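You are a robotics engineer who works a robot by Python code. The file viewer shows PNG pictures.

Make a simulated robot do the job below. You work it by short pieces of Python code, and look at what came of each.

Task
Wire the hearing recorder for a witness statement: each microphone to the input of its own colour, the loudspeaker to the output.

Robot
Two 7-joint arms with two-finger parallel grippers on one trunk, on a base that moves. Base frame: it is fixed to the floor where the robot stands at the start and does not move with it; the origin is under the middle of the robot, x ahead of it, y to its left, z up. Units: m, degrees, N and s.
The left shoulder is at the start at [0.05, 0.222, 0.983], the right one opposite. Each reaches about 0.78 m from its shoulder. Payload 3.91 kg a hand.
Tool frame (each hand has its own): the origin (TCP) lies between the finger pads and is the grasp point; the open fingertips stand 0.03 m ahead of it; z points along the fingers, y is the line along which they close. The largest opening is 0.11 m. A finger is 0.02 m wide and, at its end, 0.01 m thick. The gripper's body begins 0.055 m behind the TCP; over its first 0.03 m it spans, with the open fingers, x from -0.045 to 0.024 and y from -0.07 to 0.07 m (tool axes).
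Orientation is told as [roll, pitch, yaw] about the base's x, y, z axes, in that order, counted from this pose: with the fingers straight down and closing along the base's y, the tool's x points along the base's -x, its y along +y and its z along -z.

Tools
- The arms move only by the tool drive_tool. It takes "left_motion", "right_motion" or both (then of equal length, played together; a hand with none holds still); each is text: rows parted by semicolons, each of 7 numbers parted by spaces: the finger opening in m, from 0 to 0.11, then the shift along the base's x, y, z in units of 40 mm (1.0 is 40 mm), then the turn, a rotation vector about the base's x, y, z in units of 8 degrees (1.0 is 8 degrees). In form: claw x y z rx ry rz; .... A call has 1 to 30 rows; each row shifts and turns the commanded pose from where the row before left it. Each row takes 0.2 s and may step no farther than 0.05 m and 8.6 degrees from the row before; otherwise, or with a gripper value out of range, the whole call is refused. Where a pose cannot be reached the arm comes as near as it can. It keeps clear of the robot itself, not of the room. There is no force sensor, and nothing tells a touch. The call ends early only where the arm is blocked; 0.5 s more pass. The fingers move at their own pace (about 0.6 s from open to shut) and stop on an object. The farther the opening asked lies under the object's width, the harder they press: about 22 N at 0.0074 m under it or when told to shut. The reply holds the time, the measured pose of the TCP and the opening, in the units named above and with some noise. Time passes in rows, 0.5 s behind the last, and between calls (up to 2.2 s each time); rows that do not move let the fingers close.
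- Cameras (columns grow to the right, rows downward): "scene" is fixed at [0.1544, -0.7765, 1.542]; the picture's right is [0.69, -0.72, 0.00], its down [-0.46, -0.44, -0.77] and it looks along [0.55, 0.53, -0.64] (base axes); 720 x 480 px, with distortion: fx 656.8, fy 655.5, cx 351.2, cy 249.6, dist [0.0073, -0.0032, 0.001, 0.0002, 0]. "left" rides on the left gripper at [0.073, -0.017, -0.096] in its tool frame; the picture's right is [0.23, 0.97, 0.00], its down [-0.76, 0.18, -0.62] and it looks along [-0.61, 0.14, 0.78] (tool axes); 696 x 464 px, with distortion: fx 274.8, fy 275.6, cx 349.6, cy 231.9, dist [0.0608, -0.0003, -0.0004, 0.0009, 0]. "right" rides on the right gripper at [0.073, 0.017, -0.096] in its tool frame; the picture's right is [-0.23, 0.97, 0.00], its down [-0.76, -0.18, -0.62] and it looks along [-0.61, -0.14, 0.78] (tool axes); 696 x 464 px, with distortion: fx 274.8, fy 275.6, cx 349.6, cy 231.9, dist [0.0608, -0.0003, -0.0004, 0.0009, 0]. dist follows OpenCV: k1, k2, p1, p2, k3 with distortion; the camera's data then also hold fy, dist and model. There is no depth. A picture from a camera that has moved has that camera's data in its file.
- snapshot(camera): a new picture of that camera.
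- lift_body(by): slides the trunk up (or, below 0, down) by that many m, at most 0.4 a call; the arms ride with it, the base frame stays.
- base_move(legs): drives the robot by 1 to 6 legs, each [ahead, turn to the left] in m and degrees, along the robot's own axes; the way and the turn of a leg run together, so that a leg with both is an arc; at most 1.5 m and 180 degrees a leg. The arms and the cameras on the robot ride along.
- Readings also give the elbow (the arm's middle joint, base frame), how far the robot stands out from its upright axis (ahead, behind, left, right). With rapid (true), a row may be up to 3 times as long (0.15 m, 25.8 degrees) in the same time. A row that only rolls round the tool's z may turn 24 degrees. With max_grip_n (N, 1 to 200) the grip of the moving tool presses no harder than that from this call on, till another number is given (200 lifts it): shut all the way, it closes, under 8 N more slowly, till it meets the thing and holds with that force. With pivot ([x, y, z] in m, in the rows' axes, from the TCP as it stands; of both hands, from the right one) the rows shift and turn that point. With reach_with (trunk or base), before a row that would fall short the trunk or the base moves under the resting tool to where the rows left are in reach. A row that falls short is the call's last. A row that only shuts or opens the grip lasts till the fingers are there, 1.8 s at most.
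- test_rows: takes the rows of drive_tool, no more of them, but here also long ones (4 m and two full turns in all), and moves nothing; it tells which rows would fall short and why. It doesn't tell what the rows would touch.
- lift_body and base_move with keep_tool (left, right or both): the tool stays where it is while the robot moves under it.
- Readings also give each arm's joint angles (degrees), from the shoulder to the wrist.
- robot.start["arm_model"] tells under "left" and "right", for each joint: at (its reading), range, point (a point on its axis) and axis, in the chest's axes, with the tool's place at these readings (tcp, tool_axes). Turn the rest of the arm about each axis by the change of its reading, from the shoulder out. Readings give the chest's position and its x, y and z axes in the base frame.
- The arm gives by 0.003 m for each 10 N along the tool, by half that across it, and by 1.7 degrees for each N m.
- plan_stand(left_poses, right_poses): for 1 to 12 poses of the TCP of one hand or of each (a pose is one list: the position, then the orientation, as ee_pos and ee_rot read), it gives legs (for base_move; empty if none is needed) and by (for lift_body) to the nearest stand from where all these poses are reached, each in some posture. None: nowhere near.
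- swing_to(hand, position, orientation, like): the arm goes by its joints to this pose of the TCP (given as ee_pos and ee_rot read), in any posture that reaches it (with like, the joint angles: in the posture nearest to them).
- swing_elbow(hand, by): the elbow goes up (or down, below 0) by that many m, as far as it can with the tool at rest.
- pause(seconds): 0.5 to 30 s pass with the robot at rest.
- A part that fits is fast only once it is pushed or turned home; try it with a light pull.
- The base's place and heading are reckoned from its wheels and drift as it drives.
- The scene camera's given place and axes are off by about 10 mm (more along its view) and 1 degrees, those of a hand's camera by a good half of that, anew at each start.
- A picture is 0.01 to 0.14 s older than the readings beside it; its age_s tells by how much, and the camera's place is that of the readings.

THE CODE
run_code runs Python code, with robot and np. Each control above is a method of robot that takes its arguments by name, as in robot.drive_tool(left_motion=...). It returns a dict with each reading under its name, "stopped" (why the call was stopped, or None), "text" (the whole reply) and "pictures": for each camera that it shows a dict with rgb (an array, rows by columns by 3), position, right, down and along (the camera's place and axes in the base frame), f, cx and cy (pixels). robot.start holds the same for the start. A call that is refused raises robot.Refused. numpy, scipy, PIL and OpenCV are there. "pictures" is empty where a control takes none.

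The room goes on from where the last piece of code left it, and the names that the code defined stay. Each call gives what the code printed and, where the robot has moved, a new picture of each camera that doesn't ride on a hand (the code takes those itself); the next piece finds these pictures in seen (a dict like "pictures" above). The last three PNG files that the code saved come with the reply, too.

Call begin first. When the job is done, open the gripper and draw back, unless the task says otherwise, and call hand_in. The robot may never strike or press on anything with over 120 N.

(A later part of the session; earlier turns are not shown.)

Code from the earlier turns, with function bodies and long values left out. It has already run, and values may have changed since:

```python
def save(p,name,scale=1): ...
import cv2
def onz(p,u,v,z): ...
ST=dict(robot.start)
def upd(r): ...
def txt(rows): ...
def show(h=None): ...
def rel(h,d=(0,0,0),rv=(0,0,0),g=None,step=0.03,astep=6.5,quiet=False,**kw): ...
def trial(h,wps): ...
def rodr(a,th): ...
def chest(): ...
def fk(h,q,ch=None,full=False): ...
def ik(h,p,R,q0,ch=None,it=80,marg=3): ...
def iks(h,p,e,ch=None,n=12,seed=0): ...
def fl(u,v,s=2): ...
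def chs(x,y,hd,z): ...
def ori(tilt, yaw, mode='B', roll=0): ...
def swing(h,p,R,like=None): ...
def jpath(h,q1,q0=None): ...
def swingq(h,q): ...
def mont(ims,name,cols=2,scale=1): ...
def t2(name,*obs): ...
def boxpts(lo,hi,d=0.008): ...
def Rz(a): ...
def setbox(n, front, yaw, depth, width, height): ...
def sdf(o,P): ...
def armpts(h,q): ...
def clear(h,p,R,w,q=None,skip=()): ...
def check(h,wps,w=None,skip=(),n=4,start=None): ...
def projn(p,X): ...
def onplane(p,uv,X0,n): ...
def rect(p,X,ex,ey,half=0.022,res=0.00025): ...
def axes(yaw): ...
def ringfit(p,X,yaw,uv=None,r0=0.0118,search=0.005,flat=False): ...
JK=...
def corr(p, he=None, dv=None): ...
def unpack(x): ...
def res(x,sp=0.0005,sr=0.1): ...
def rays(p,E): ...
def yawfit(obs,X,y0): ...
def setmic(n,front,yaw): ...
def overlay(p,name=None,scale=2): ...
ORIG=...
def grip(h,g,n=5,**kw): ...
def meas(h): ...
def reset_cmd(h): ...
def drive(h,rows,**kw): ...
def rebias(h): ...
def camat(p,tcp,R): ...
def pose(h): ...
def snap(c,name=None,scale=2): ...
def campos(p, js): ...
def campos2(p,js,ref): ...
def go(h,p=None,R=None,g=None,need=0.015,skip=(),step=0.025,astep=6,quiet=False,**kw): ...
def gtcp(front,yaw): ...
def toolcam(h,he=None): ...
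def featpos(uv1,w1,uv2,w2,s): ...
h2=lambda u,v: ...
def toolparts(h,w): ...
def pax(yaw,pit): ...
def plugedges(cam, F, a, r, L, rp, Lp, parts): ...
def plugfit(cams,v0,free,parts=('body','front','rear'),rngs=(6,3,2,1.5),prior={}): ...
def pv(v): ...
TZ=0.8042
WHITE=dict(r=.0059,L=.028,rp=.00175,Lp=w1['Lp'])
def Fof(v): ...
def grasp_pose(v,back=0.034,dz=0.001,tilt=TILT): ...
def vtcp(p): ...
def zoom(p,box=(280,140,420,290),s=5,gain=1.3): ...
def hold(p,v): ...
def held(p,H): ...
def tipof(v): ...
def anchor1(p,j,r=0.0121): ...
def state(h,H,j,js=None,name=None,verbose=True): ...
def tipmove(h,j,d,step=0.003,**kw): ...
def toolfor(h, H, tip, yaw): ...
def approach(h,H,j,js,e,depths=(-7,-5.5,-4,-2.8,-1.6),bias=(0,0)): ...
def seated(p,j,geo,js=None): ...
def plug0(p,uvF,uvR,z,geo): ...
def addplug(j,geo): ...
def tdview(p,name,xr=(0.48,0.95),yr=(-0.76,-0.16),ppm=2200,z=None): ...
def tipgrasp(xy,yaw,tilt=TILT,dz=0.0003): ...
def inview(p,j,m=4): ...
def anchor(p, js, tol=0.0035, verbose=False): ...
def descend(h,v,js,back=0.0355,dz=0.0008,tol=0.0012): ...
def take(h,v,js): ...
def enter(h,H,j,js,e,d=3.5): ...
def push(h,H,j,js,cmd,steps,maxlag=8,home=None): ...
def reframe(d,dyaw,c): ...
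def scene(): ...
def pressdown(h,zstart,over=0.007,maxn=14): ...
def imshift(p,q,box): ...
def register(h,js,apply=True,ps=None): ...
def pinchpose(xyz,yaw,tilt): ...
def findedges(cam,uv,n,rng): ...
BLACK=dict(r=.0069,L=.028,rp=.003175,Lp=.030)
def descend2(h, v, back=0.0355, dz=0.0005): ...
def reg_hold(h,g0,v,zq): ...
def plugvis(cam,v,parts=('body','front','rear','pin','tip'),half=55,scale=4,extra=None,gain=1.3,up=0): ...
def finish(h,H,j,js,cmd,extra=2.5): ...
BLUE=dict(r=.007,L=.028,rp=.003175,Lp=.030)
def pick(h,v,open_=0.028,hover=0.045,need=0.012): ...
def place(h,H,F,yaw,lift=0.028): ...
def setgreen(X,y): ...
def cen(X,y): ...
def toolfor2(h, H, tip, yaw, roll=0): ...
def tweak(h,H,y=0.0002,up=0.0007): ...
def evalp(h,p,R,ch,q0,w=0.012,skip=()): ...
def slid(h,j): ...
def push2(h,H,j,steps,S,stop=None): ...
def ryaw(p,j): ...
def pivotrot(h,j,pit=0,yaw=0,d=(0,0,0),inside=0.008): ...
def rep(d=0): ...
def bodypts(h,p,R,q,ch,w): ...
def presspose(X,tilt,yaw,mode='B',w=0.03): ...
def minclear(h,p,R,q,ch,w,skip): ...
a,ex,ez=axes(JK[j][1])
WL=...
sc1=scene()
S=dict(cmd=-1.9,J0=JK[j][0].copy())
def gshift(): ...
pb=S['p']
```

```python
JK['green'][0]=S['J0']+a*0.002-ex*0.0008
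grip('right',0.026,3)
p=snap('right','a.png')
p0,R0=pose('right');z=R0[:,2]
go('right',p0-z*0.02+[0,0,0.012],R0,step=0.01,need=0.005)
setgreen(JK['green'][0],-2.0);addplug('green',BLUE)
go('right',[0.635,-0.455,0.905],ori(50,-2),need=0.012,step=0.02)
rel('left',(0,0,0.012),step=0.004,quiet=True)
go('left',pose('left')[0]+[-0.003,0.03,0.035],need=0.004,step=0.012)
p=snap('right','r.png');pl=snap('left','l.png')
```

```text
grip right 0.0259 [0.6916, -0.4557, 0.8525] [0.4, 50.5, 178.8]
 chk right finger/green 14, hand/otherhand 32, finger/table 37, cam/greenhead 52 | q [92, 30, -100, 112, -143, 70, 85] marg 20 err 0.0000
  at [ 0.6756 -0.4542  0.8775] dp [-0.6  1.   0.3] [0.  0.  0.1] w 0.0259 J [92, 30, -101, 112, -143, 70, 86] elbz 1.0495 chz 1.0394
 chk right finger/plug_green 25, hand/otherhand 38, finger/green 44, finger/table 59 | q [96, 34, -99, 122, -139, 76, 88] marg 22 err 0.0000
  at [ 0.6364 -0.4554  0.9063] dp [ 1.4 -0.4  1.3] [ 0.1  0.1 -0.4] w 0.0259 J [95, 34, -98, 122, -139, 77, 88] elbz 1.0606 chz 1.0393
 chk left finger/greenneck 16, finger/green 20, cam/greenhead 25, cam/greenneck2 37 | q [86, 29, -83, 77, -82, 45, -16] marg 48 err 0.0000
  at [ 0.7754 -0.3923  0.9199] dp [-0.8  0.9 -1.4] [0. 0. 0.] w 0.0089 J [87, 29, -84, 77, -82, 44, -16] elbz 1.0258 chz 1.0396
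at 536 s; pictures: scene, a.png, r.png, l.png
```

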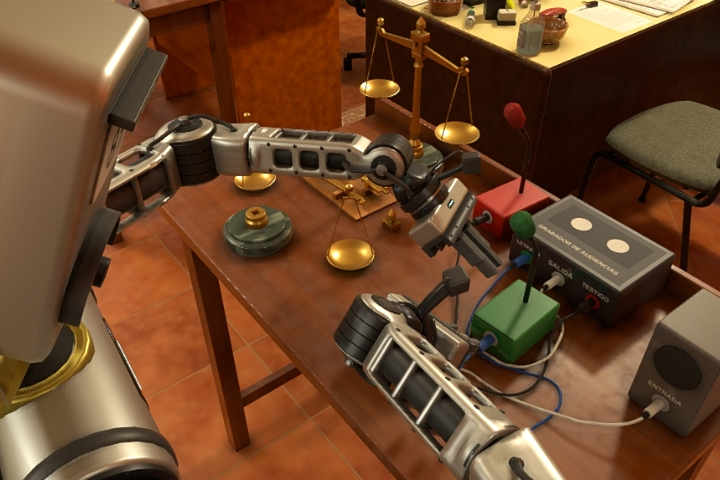

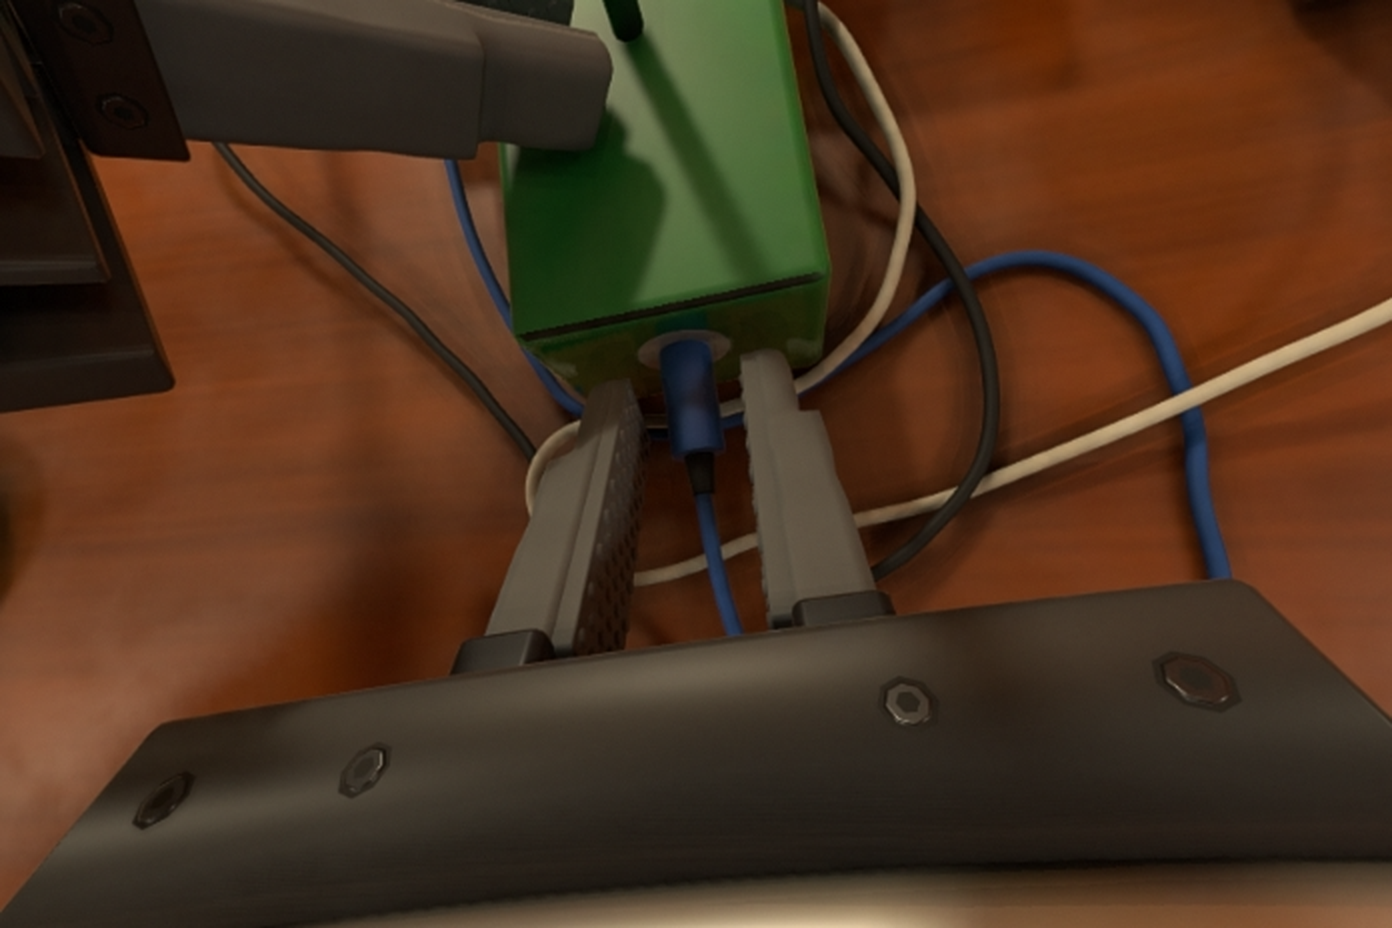

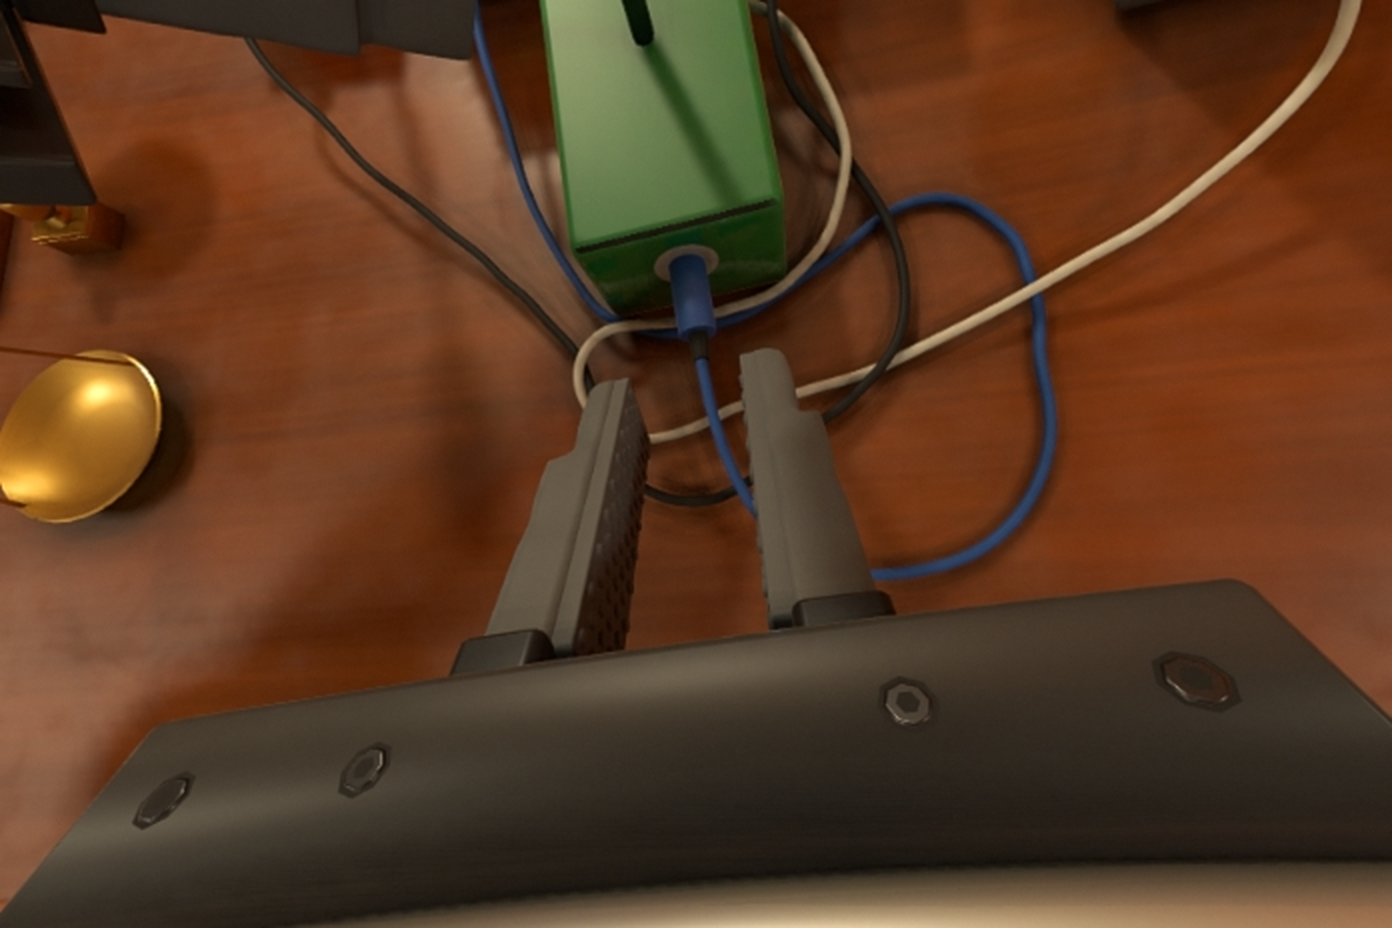

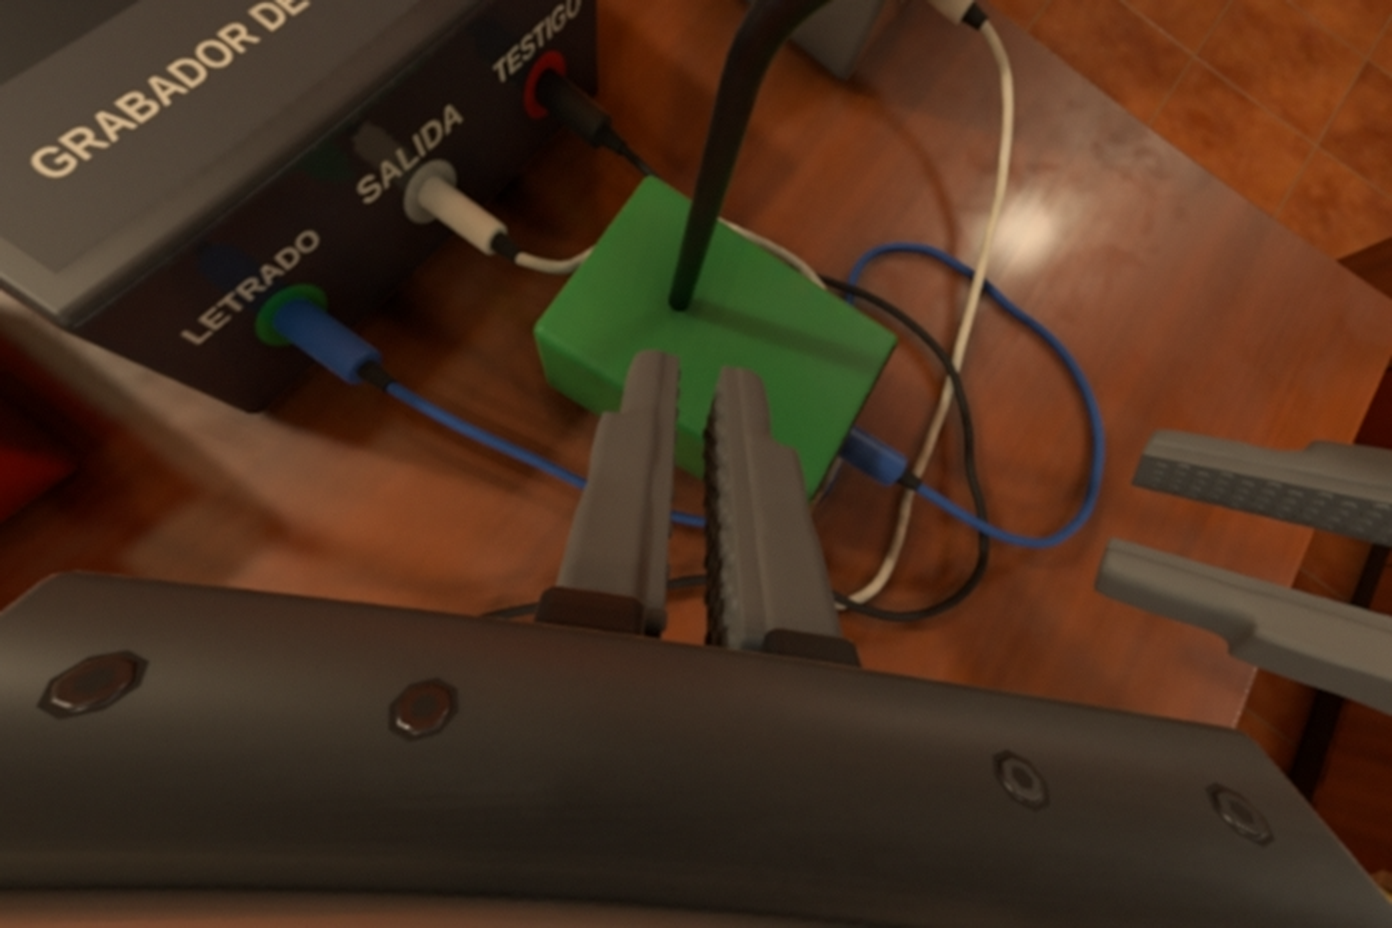

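```python
go('left',*WL[1],need=0.02,step=0.025)
go('left',[0.72,-0.24,1.13],ori(50,-45),need=0.02,step=0.03)
go('left',[0.60,-0.12,1.17],ori(48,-25),g=0.11,need=0.02,step=0.03)
s0=robot.start['pictures']['scene'];s1=scene()
A=cv2.resize(s0['rgb'][0:480,150:720],None,fx=2,fy=2,interpolation=cv2.INTER_CUBIC);B=cv2.resize(s1['rgb'][0:480,150:720],None,fx=2,fy=2,interpolation=cv2.INTER_CUBIC)
save(A,'a.png');save(B,'b.png');save(cv2.convertScaleAbs(cv2.absdiff(A,B),alpha=2),'c.png')
print(np.linalg.norm(cen(*JK['green'])-cen(*ORIG['green'])))
```

```text
chk left finger/greenneck 46, finger/greenneck2 51, arm/knob 57, finger/green 60 | q [93, 36, -79, 79, -77, 55, -17] marg 54 err 0.0000
  at [ 0.7765 -0.3447  1.001 ] dp [1.5 0.3 1. ] [ 0.   0.2 -0.2] w 0.0089 J [93, 35, -79, 79, -76, 55, -17] elbz 1.0607 chz 1.0396
 chk left finger/greenhead 75, finger/greenneck2 85, finger/greenneck 107, body/knob 109 | q [112, 52, -78, 100, -87, 69, 20] marg 44 err 0.0000
  at [ 0.7213 -0.241   1.13  ] dp [ 1.3 -1.   0. ] [ 0.1  0.1 -0. ] w 0.0089 J [114, 52, -80, 100, -86, 68, 20] elbz 1.1214 chz 1.0428
 chk left finger/knob 160, hand/otherhand 173, finger/greenhead 180, finger/hanger 181 | q [127, 70, -72, 121, -82, 92, 42] marg 23 err 0.0000
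  at [ 0.5997 -0.1198  1.1679] dp [-0.3  0.2 -2.1] [ 0.3 -0.2 -0.2] w 0.1102 J [129, 69, -73, 119, -82, 92, 41] elbz 1.1155 chz 1.0326
0.041485422169509616
at 540 s; pictures: scene, a.png, b.png, c.png
```

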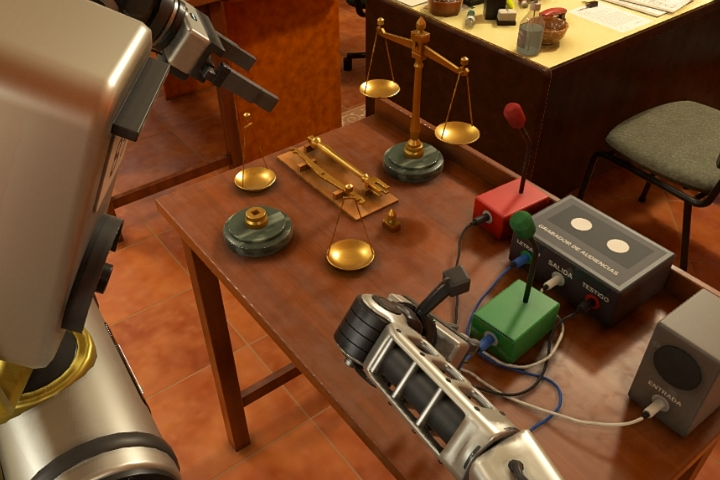

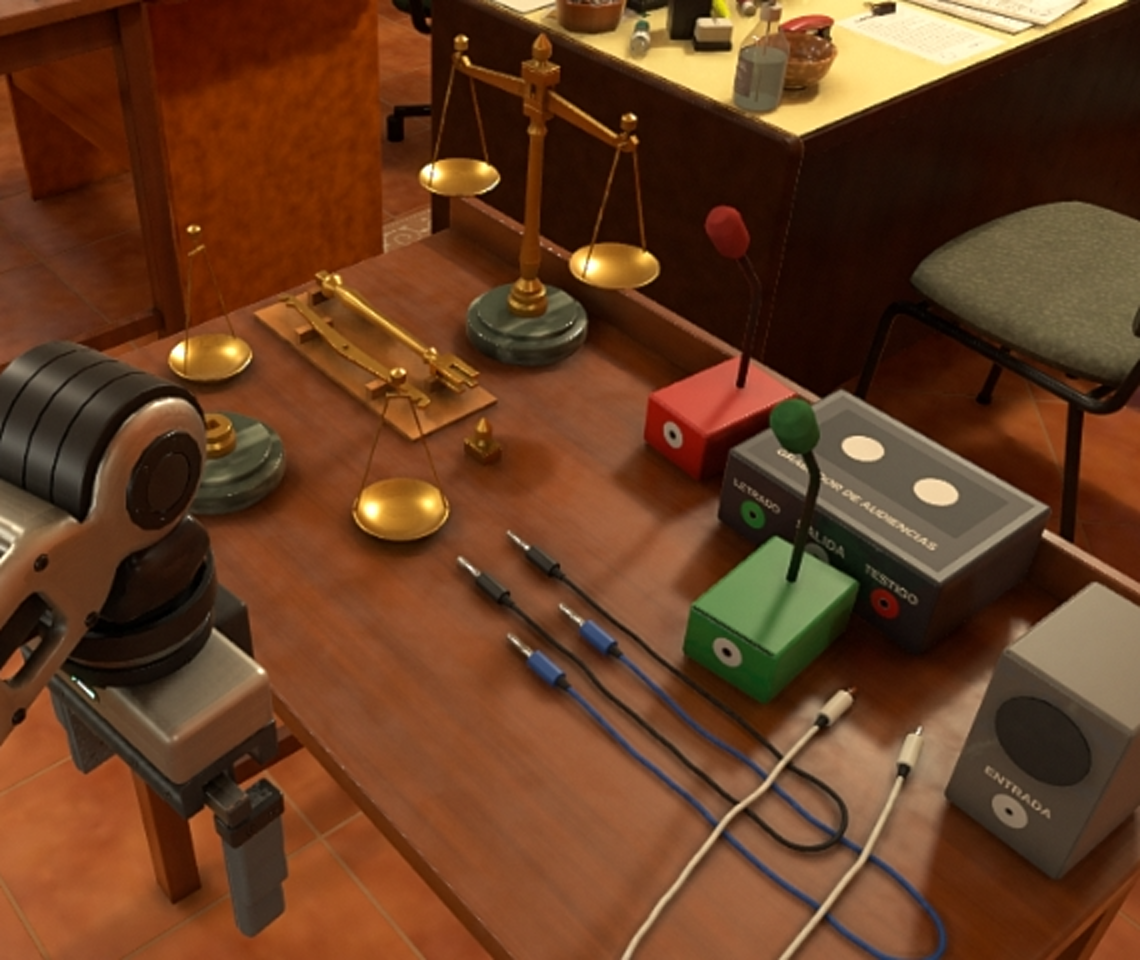

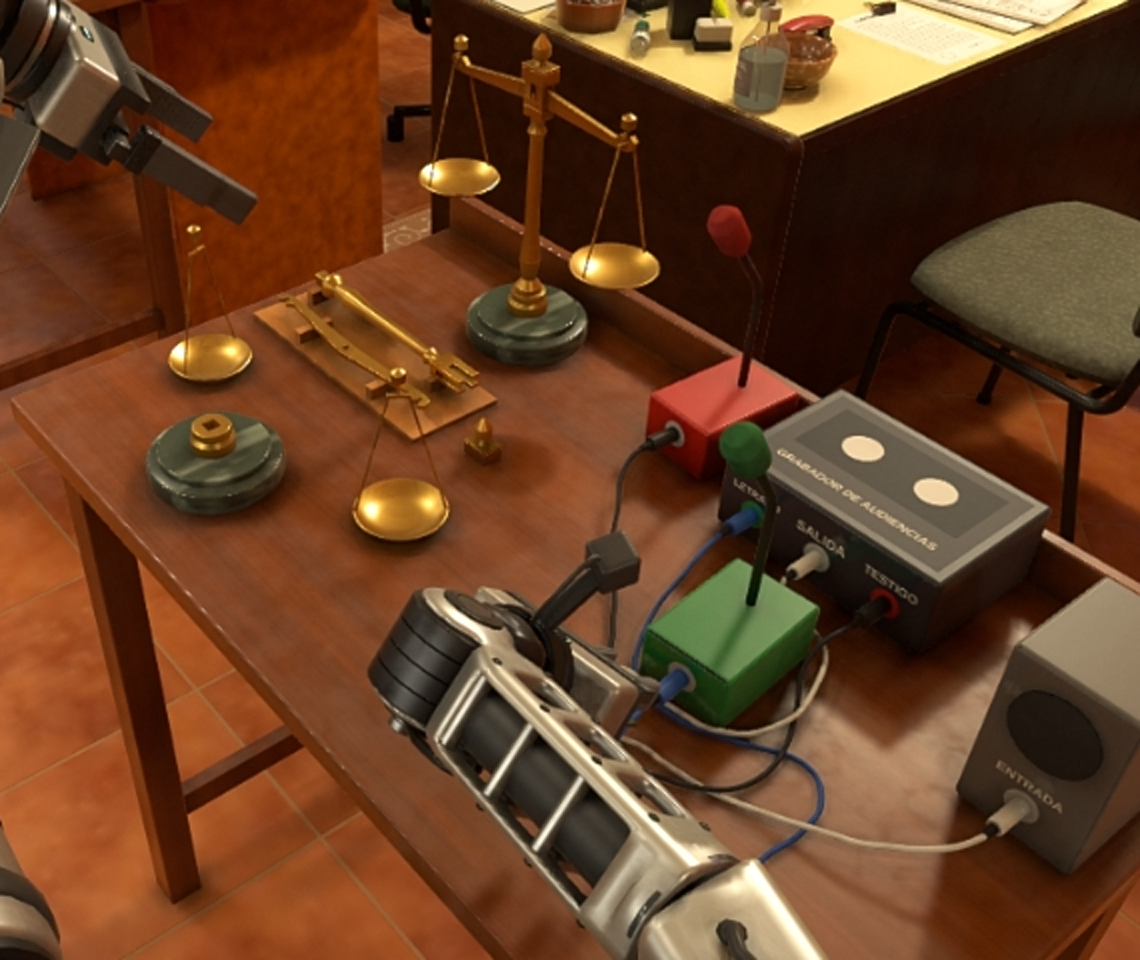

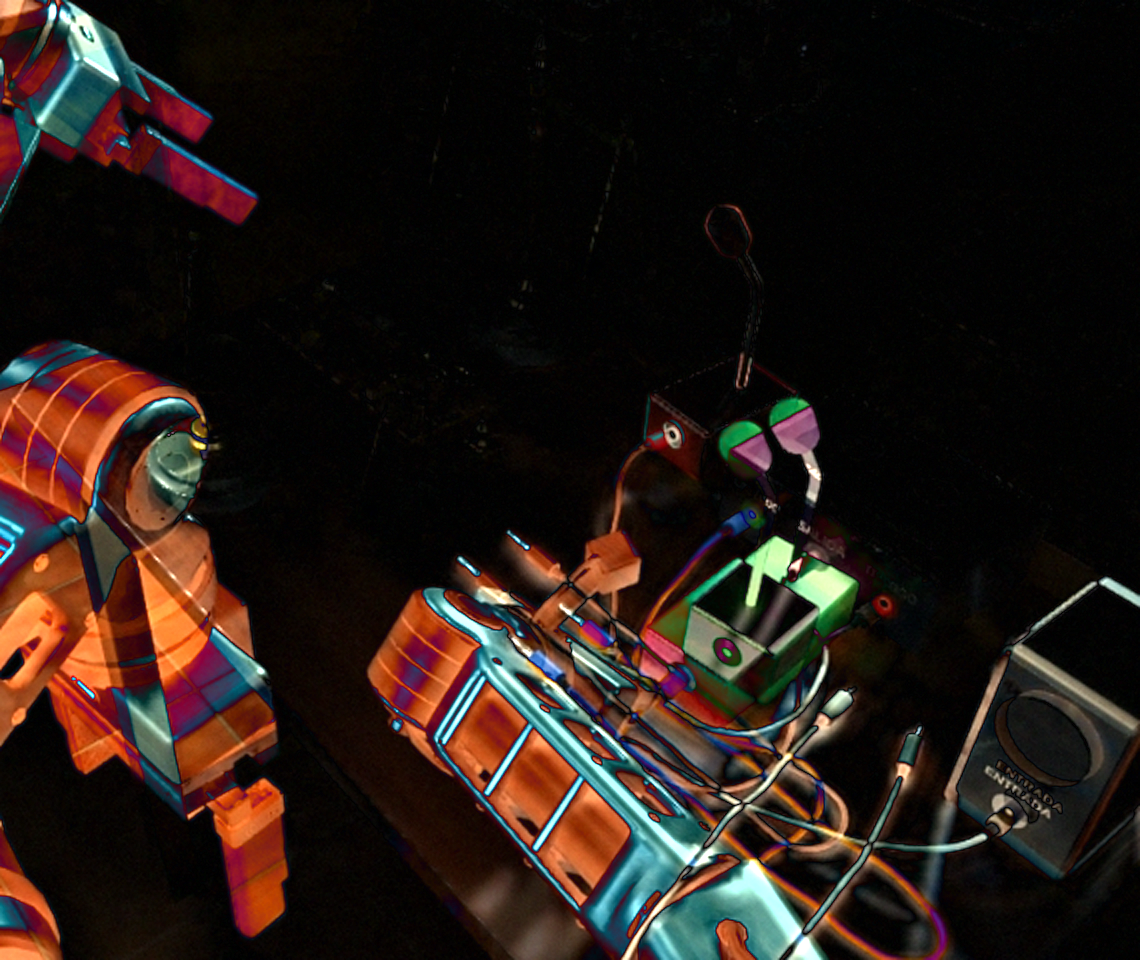

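```python
def sp(u,v,z): 
    uu,vv=h2(u,v);return onz(s1,uu+150,vv,z)
for n,u0,u1,z in [('green neck foot',(792,579),(751,602),.857),('green corner',(765,700),(724,726),TZ+.002),('green rear',(857,586),(818,610),.855),('spk corner',(1060,876),(1068,868),TZ),('red foot',(741,385),(743,384),.857)]:
    d=sp(*u1,z)-sp(*u0,z);print(n,np.round(d*1000,1),round(np.linalg.norm(d)*1000,1))
asp=axes(JK['spk'][1])[0]
go('right',[0.63,-0.50,0.97],ori(55,-8),need=0.02)
go('right',[0.70,-0.62,0.90],ori(55,-10),need=0.02)
p=snap('right','r.png')
ims=[]
for jj,geo in(('spk',WHITE),):
    q=dict(p)
    f=ringfit(p,*JK[jj],search=.008);X=onz(p,*f['uv'],JK[jj][0][2]);print(jj,np.round((X-JK[jj][0])*1000,1),f['q'],f['r'])
    vv=dict(x=X[0],y=X[1],z=X[2],yaw=JK[jj][1],pit=0,**geo);ims.append(plugvis(p,vv,parts=('body','front','rear'),half=50,scale=7))
save(ims[0],'a.png')
```

```text
green neck foot [-40.8   8.1   0. ] 41.6
green corner [-40.4   7.2   0. ] 41.0
green rear [-40.9   7.1   0. ] 41.5
spk corner [ 9.2 -1.   0. ] 9.2
red foot [ 2.4 -0.4  0. ] 2.5
 chk right finger/plug_green 62, finger/green 84, finger/table 90, finger/greenhead 95 | q [105, 41, -95, 126, -134, 80, 87] marg 18 err 0.0000
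  at [ 0.6317 -0.4972  0.9711] dp [1.7 2.8 1.1] [-0.1  0.3  0.5] w 0.0259 J [103, 40, -94, 125, -134, 81, 86] elbz 1.0862 chz 1.0342
 chk right finger/plug_spk 55, finger/spk 68, finger/table 74, finger/green 85 | q [91, 52, -96, 109, -143, 59, 73] marg 20 err 0.0000
  at [ 0.7025 -0.6216  0.9006] dp [ 2.5 -1.6  0.6] [-0.  -0.5 -0.3] w 0.0259 J [95, 51, -100, 108, -142, 57, 75] elbz 1.0424 chz 1.0303
spk [-4.2 -1.4  0. ] 0.1128155352452371 0.012336032112238212
at 544 s; pictures: scene, r.png, a.png
```

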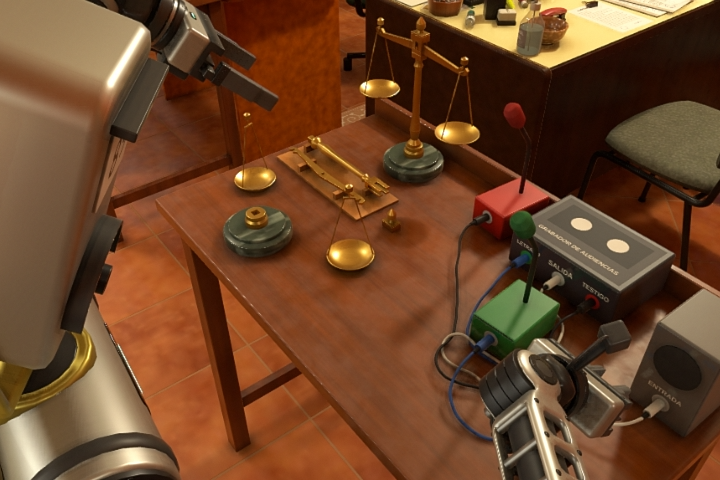

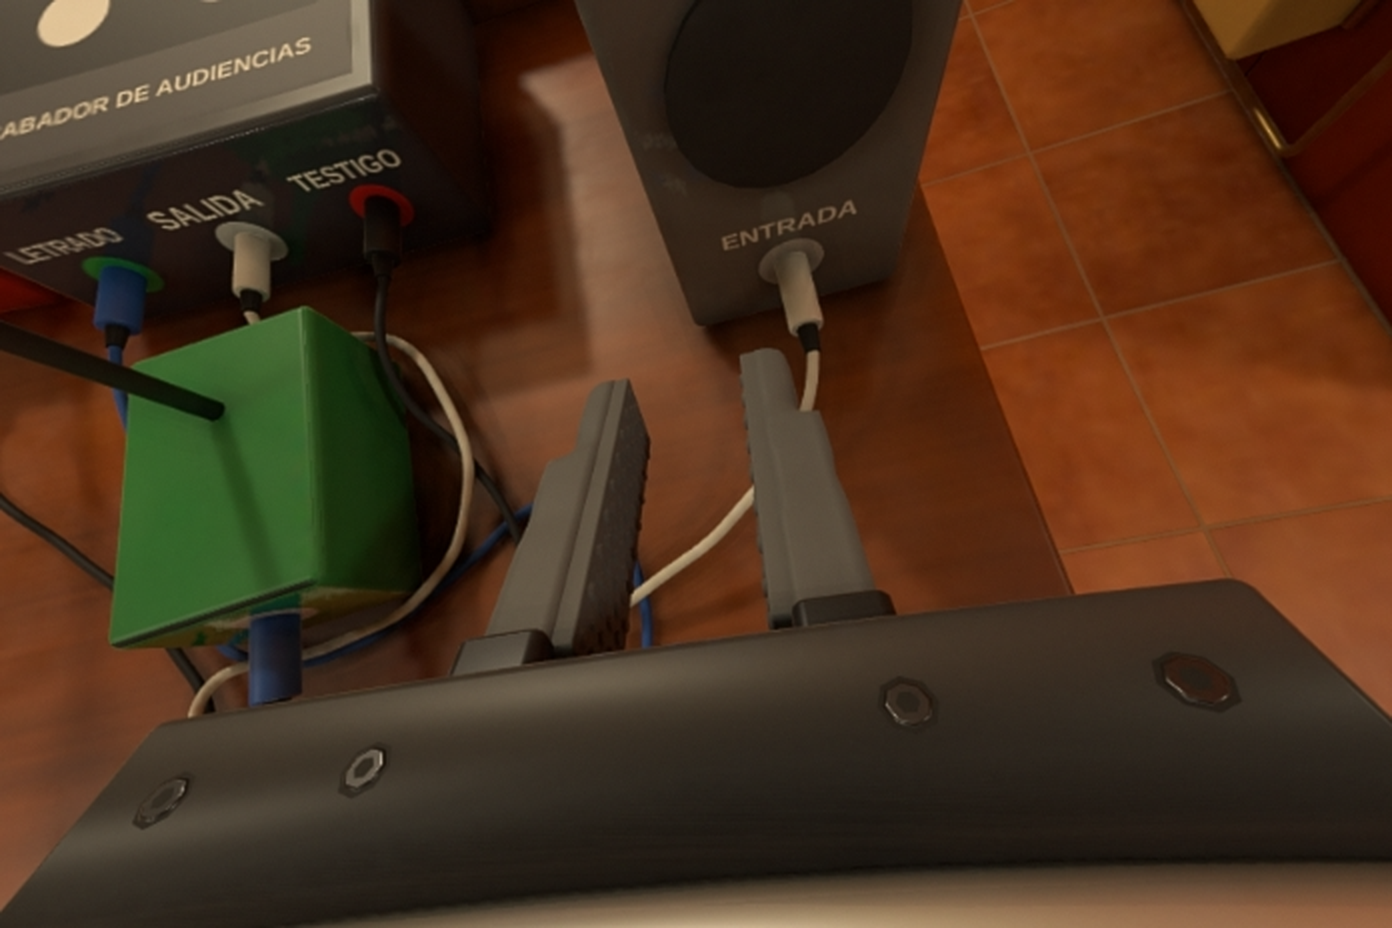

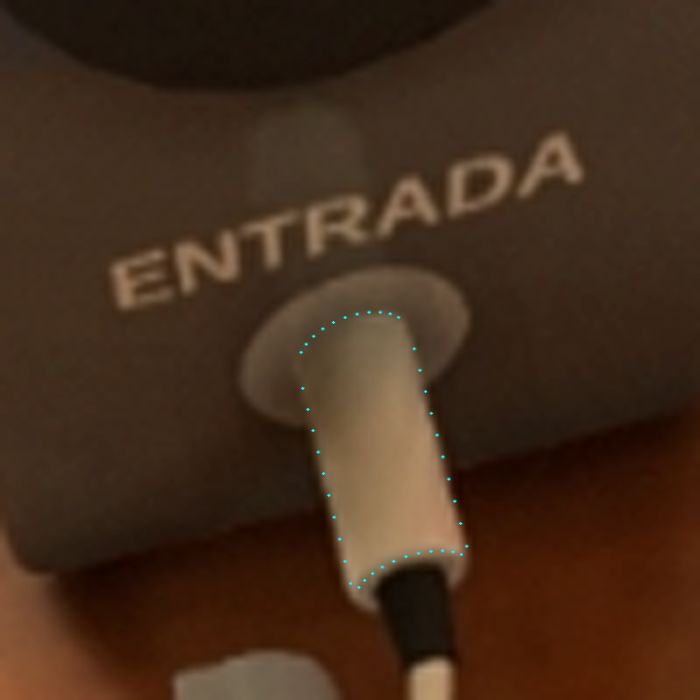

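```python
go('right',[0.76,-0.565,0.915],ori(55,0),need=0.015)
p=snap('right','r.png');ims=[]
for jj,geo in(('letrado',BLUE),('salida',WHITE),('testigo',BLACK)):
    try:
        f=ringfit(p,*JK[jj],search=.006);X=onz(p,*f['uv'],JK[jj][0][2]);print(jj,np.round((X-JK[jj][0])*1000,1),round(f['q'],2),round(f['r'],4))
        vv=dict(x=X[0],y=X[1],z=X[2],yaw=JK[jj][1],pit=0,**geo);ims.append(plugvis(p,vv,parts=('body','front','rear'),half=45,scale=5,gain=2.2))
    except Exception as E: print(jj,E)
mont(ims,'a.png',3,1)
```

```text
chk right finger/spk 36, body/greenhead 52, finger/plug_spk 54, finger/green 61 | q [93, 40, -95, 95, -134, 51, 61] marg 23 err 0.0000
  at [ 0.7593 -0.566   0.9131] dp [-0.7 -1.  -1.9] [ 0.  0. -0.] w 0.0259 J [95, 40, -99, 95, -135, 49, 64] elbz 1.0517 chz 1.0335
letrado [1.4 0.  0. ] 0.22 0.0121
salida [ 1.1 -0.5  0. ] 0.11 0.0121
testigo [ 0.8 -0.6  0. ] 0.09 0.0122
at 545 s; pictures: scene, r.png, a.png
```

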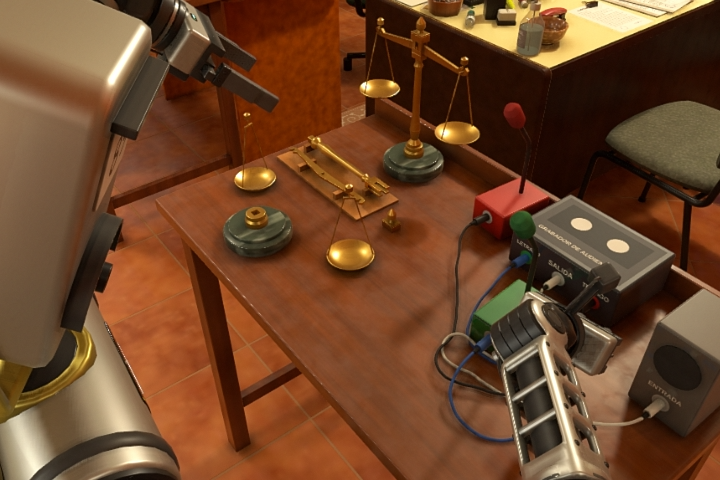

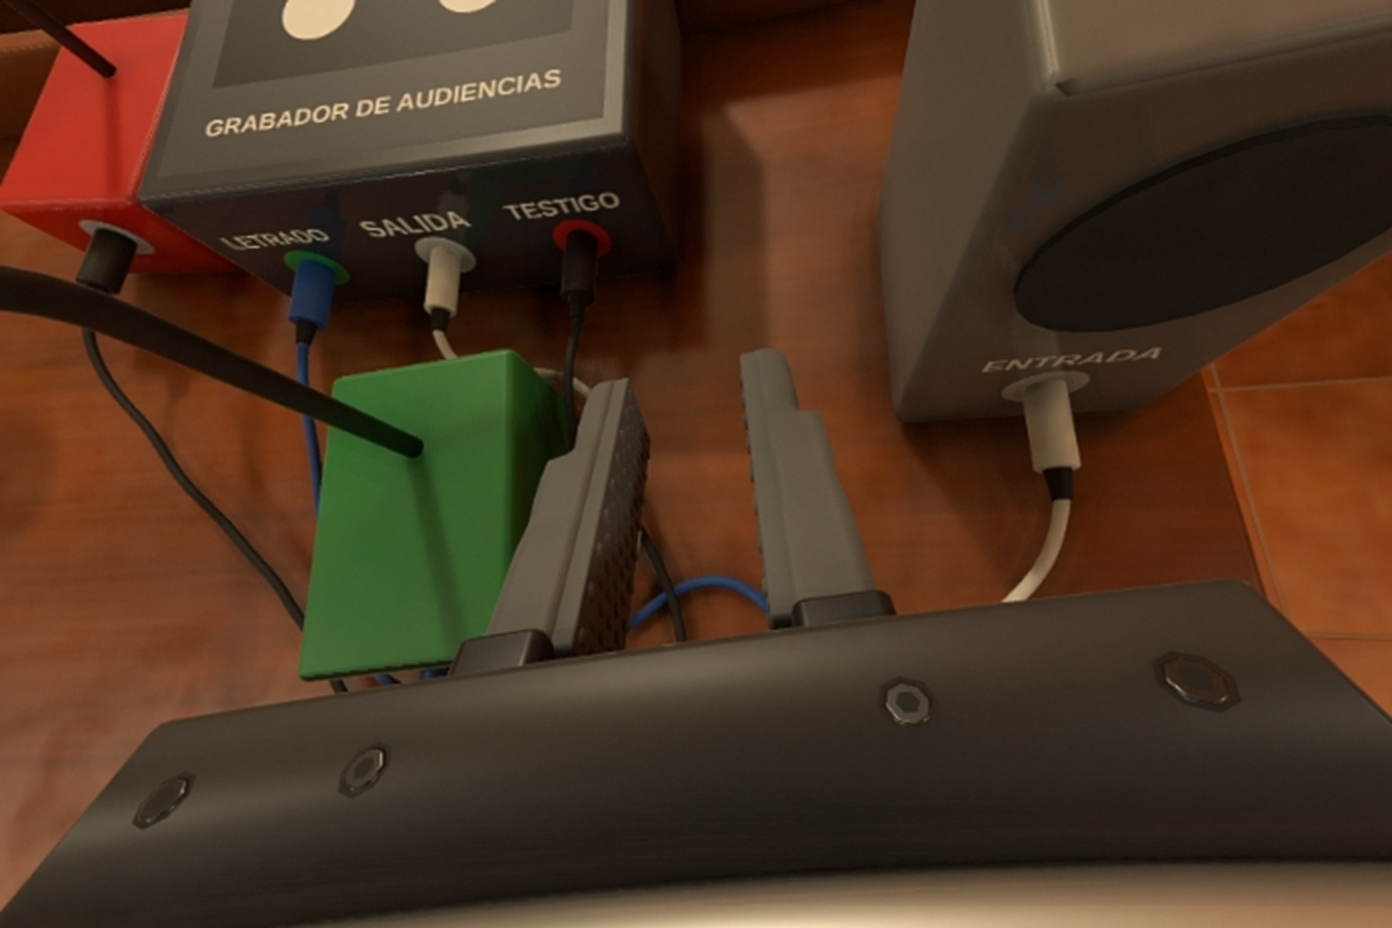

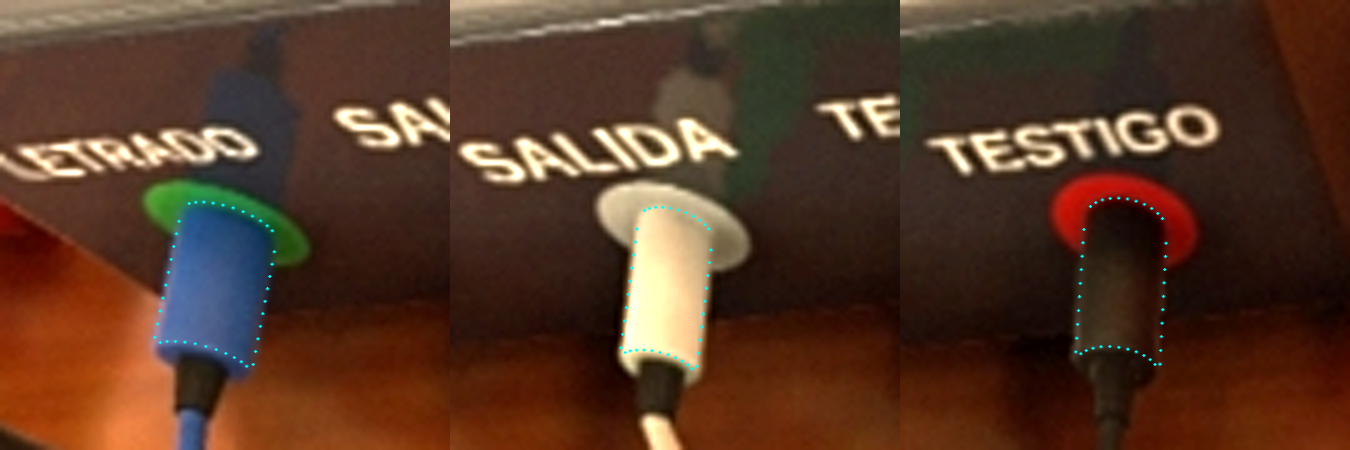

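```python
go('right',[0.66,-0.56,0.98],ori(50,0),need=0.02)
go('right',[0.60,-0.47,1.06],ori(45,0),g=0.11,need=0.02)
p=snap('right','r.png')
r=upd(robot.base_move(legs=[[-0.15,0]]));print(r['stopped'],ST['robot x, y, heading'],ST['right_ee_pos'],ST['left_ee_pos'],ST['right_width'],ST['left_width'])
upd(robot.pause(seconds=3))
s2=scene();pl=snap('left','l.png')
save(cv2.resize(s2['rgb'][90:480,390:720],None,fx=3,fy=3,interpolation=cv2.INTER_CUBIC),'a.png')
```

```text
chk right finger/spk 49, body/greenhead 57, finger/green 67, body/greenneck2 71 | q [102, 51, -91, 116, -122, 66, 61] marg 28 err 0.0000
  at [ 0.658  -0.558   0.9833] dp [-2.   2.   3.3] [0.3 0.2 0.1] w 0.0259 J [106, 51, -95, 117, -120, 65, 63] elbz 1.0899 chz 1.0335
 chk right finger/greenhead 69, finger/greenneck2 94, body/greenhead 111, finger/spk 124 | q [118, 38, -87, 119, -103, 82, 72] marg 24 err 0.0000
  at [ 0.6002 -0.4694  1.0577] dp [ 0.2  0.6 -2.3] [-0.4 -0.2 -0.2] w 0.1099 J [118, 38, -87, 119, -104, 82, 72] elbz 1.1503 chz 1.0333
None [0.0297, -0.2651, -11.9] [0.4526, -0.4398, 1.0567] [0.4515, -0.0904, 1.1678] 0.1099 0.1102
at 553 s; pictures: scene, r.png, l.png, a.png
```

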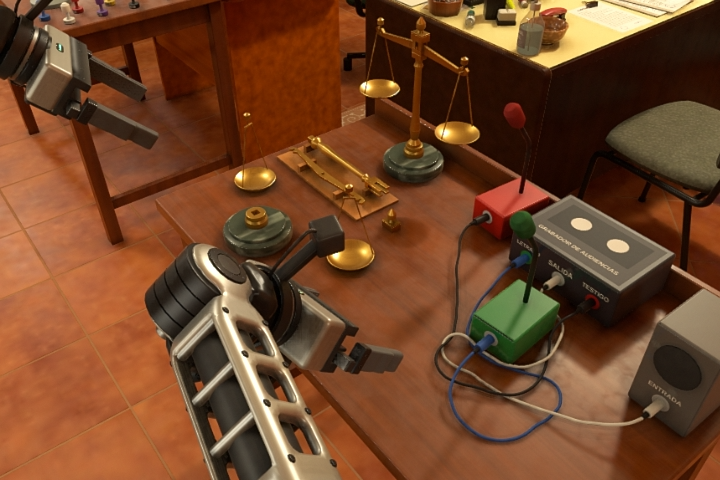

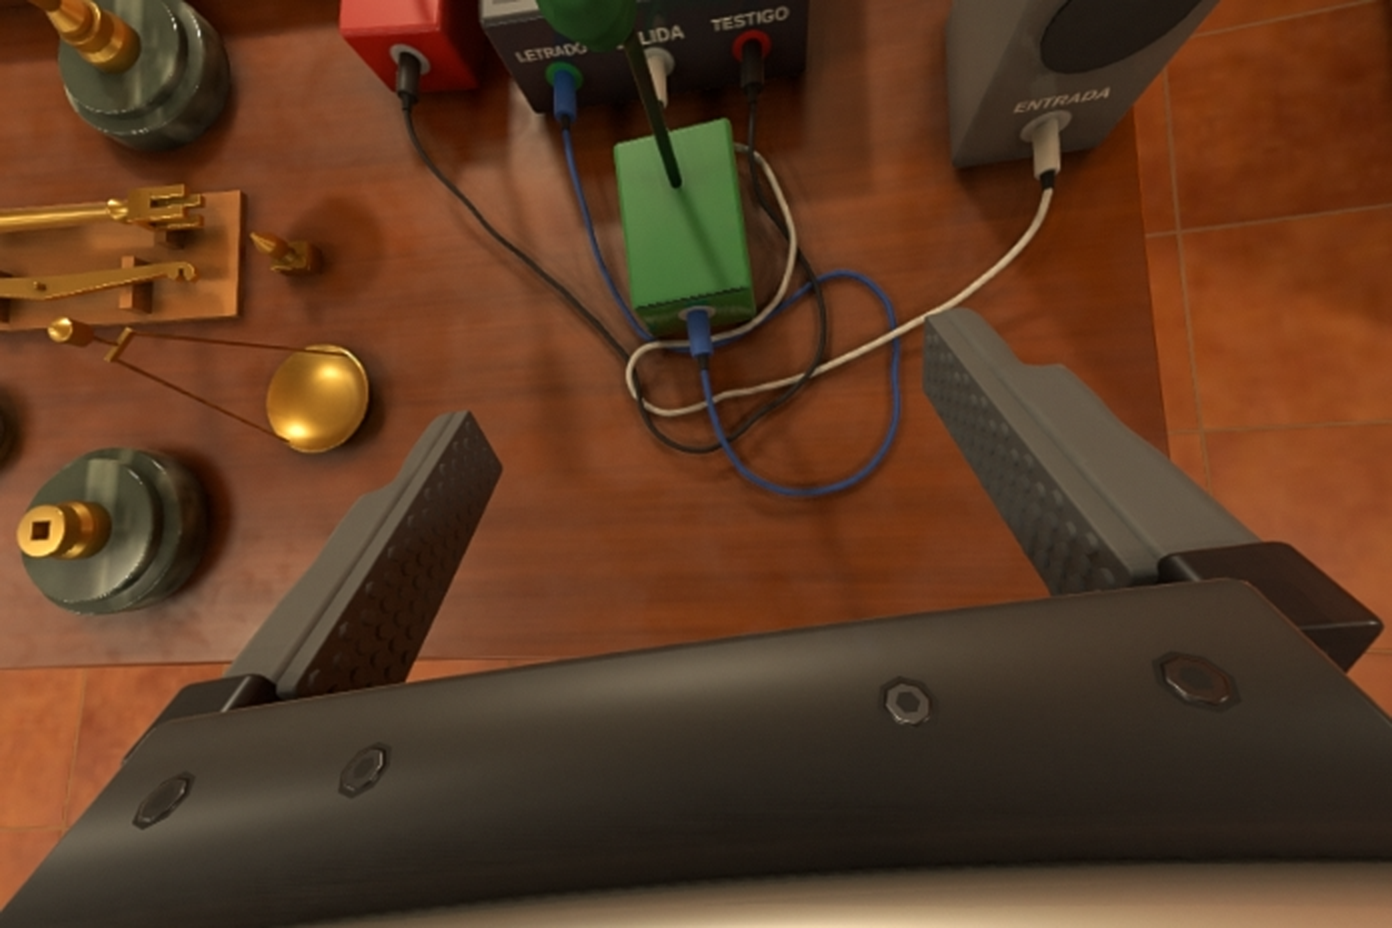

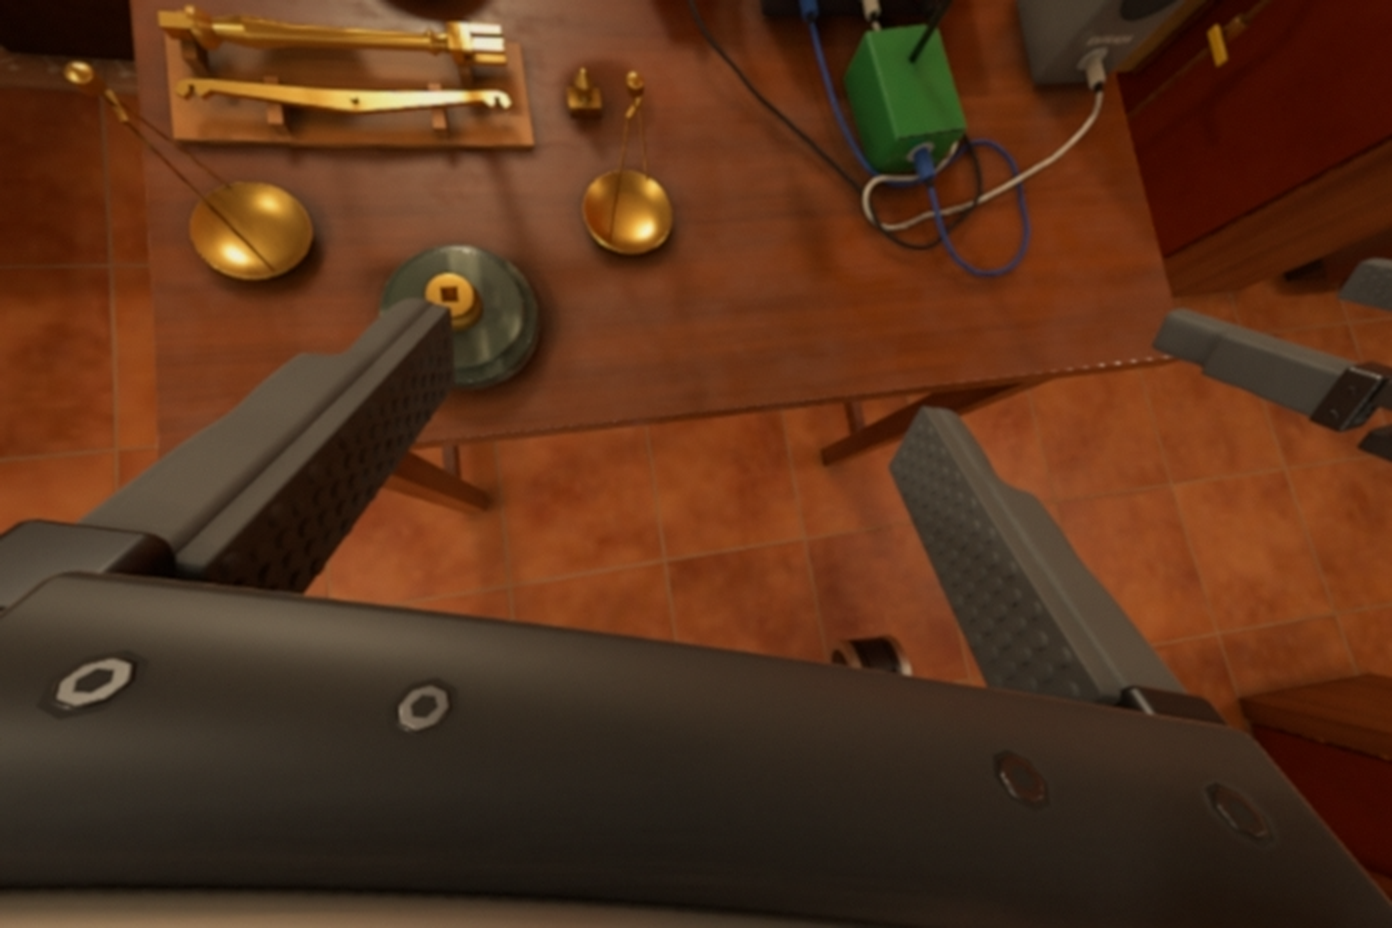

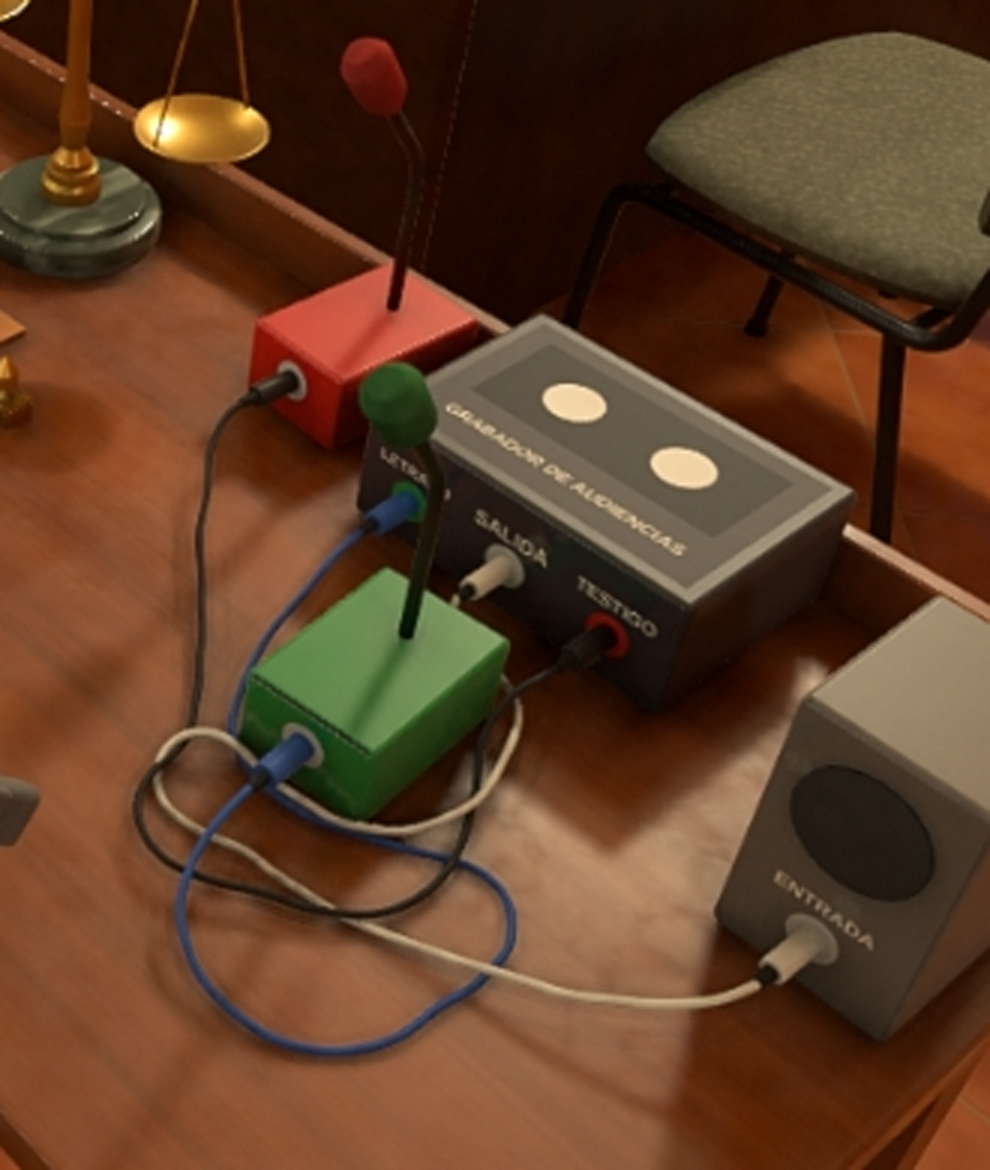

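Request:
hand_in()

```text
Handed in.
```

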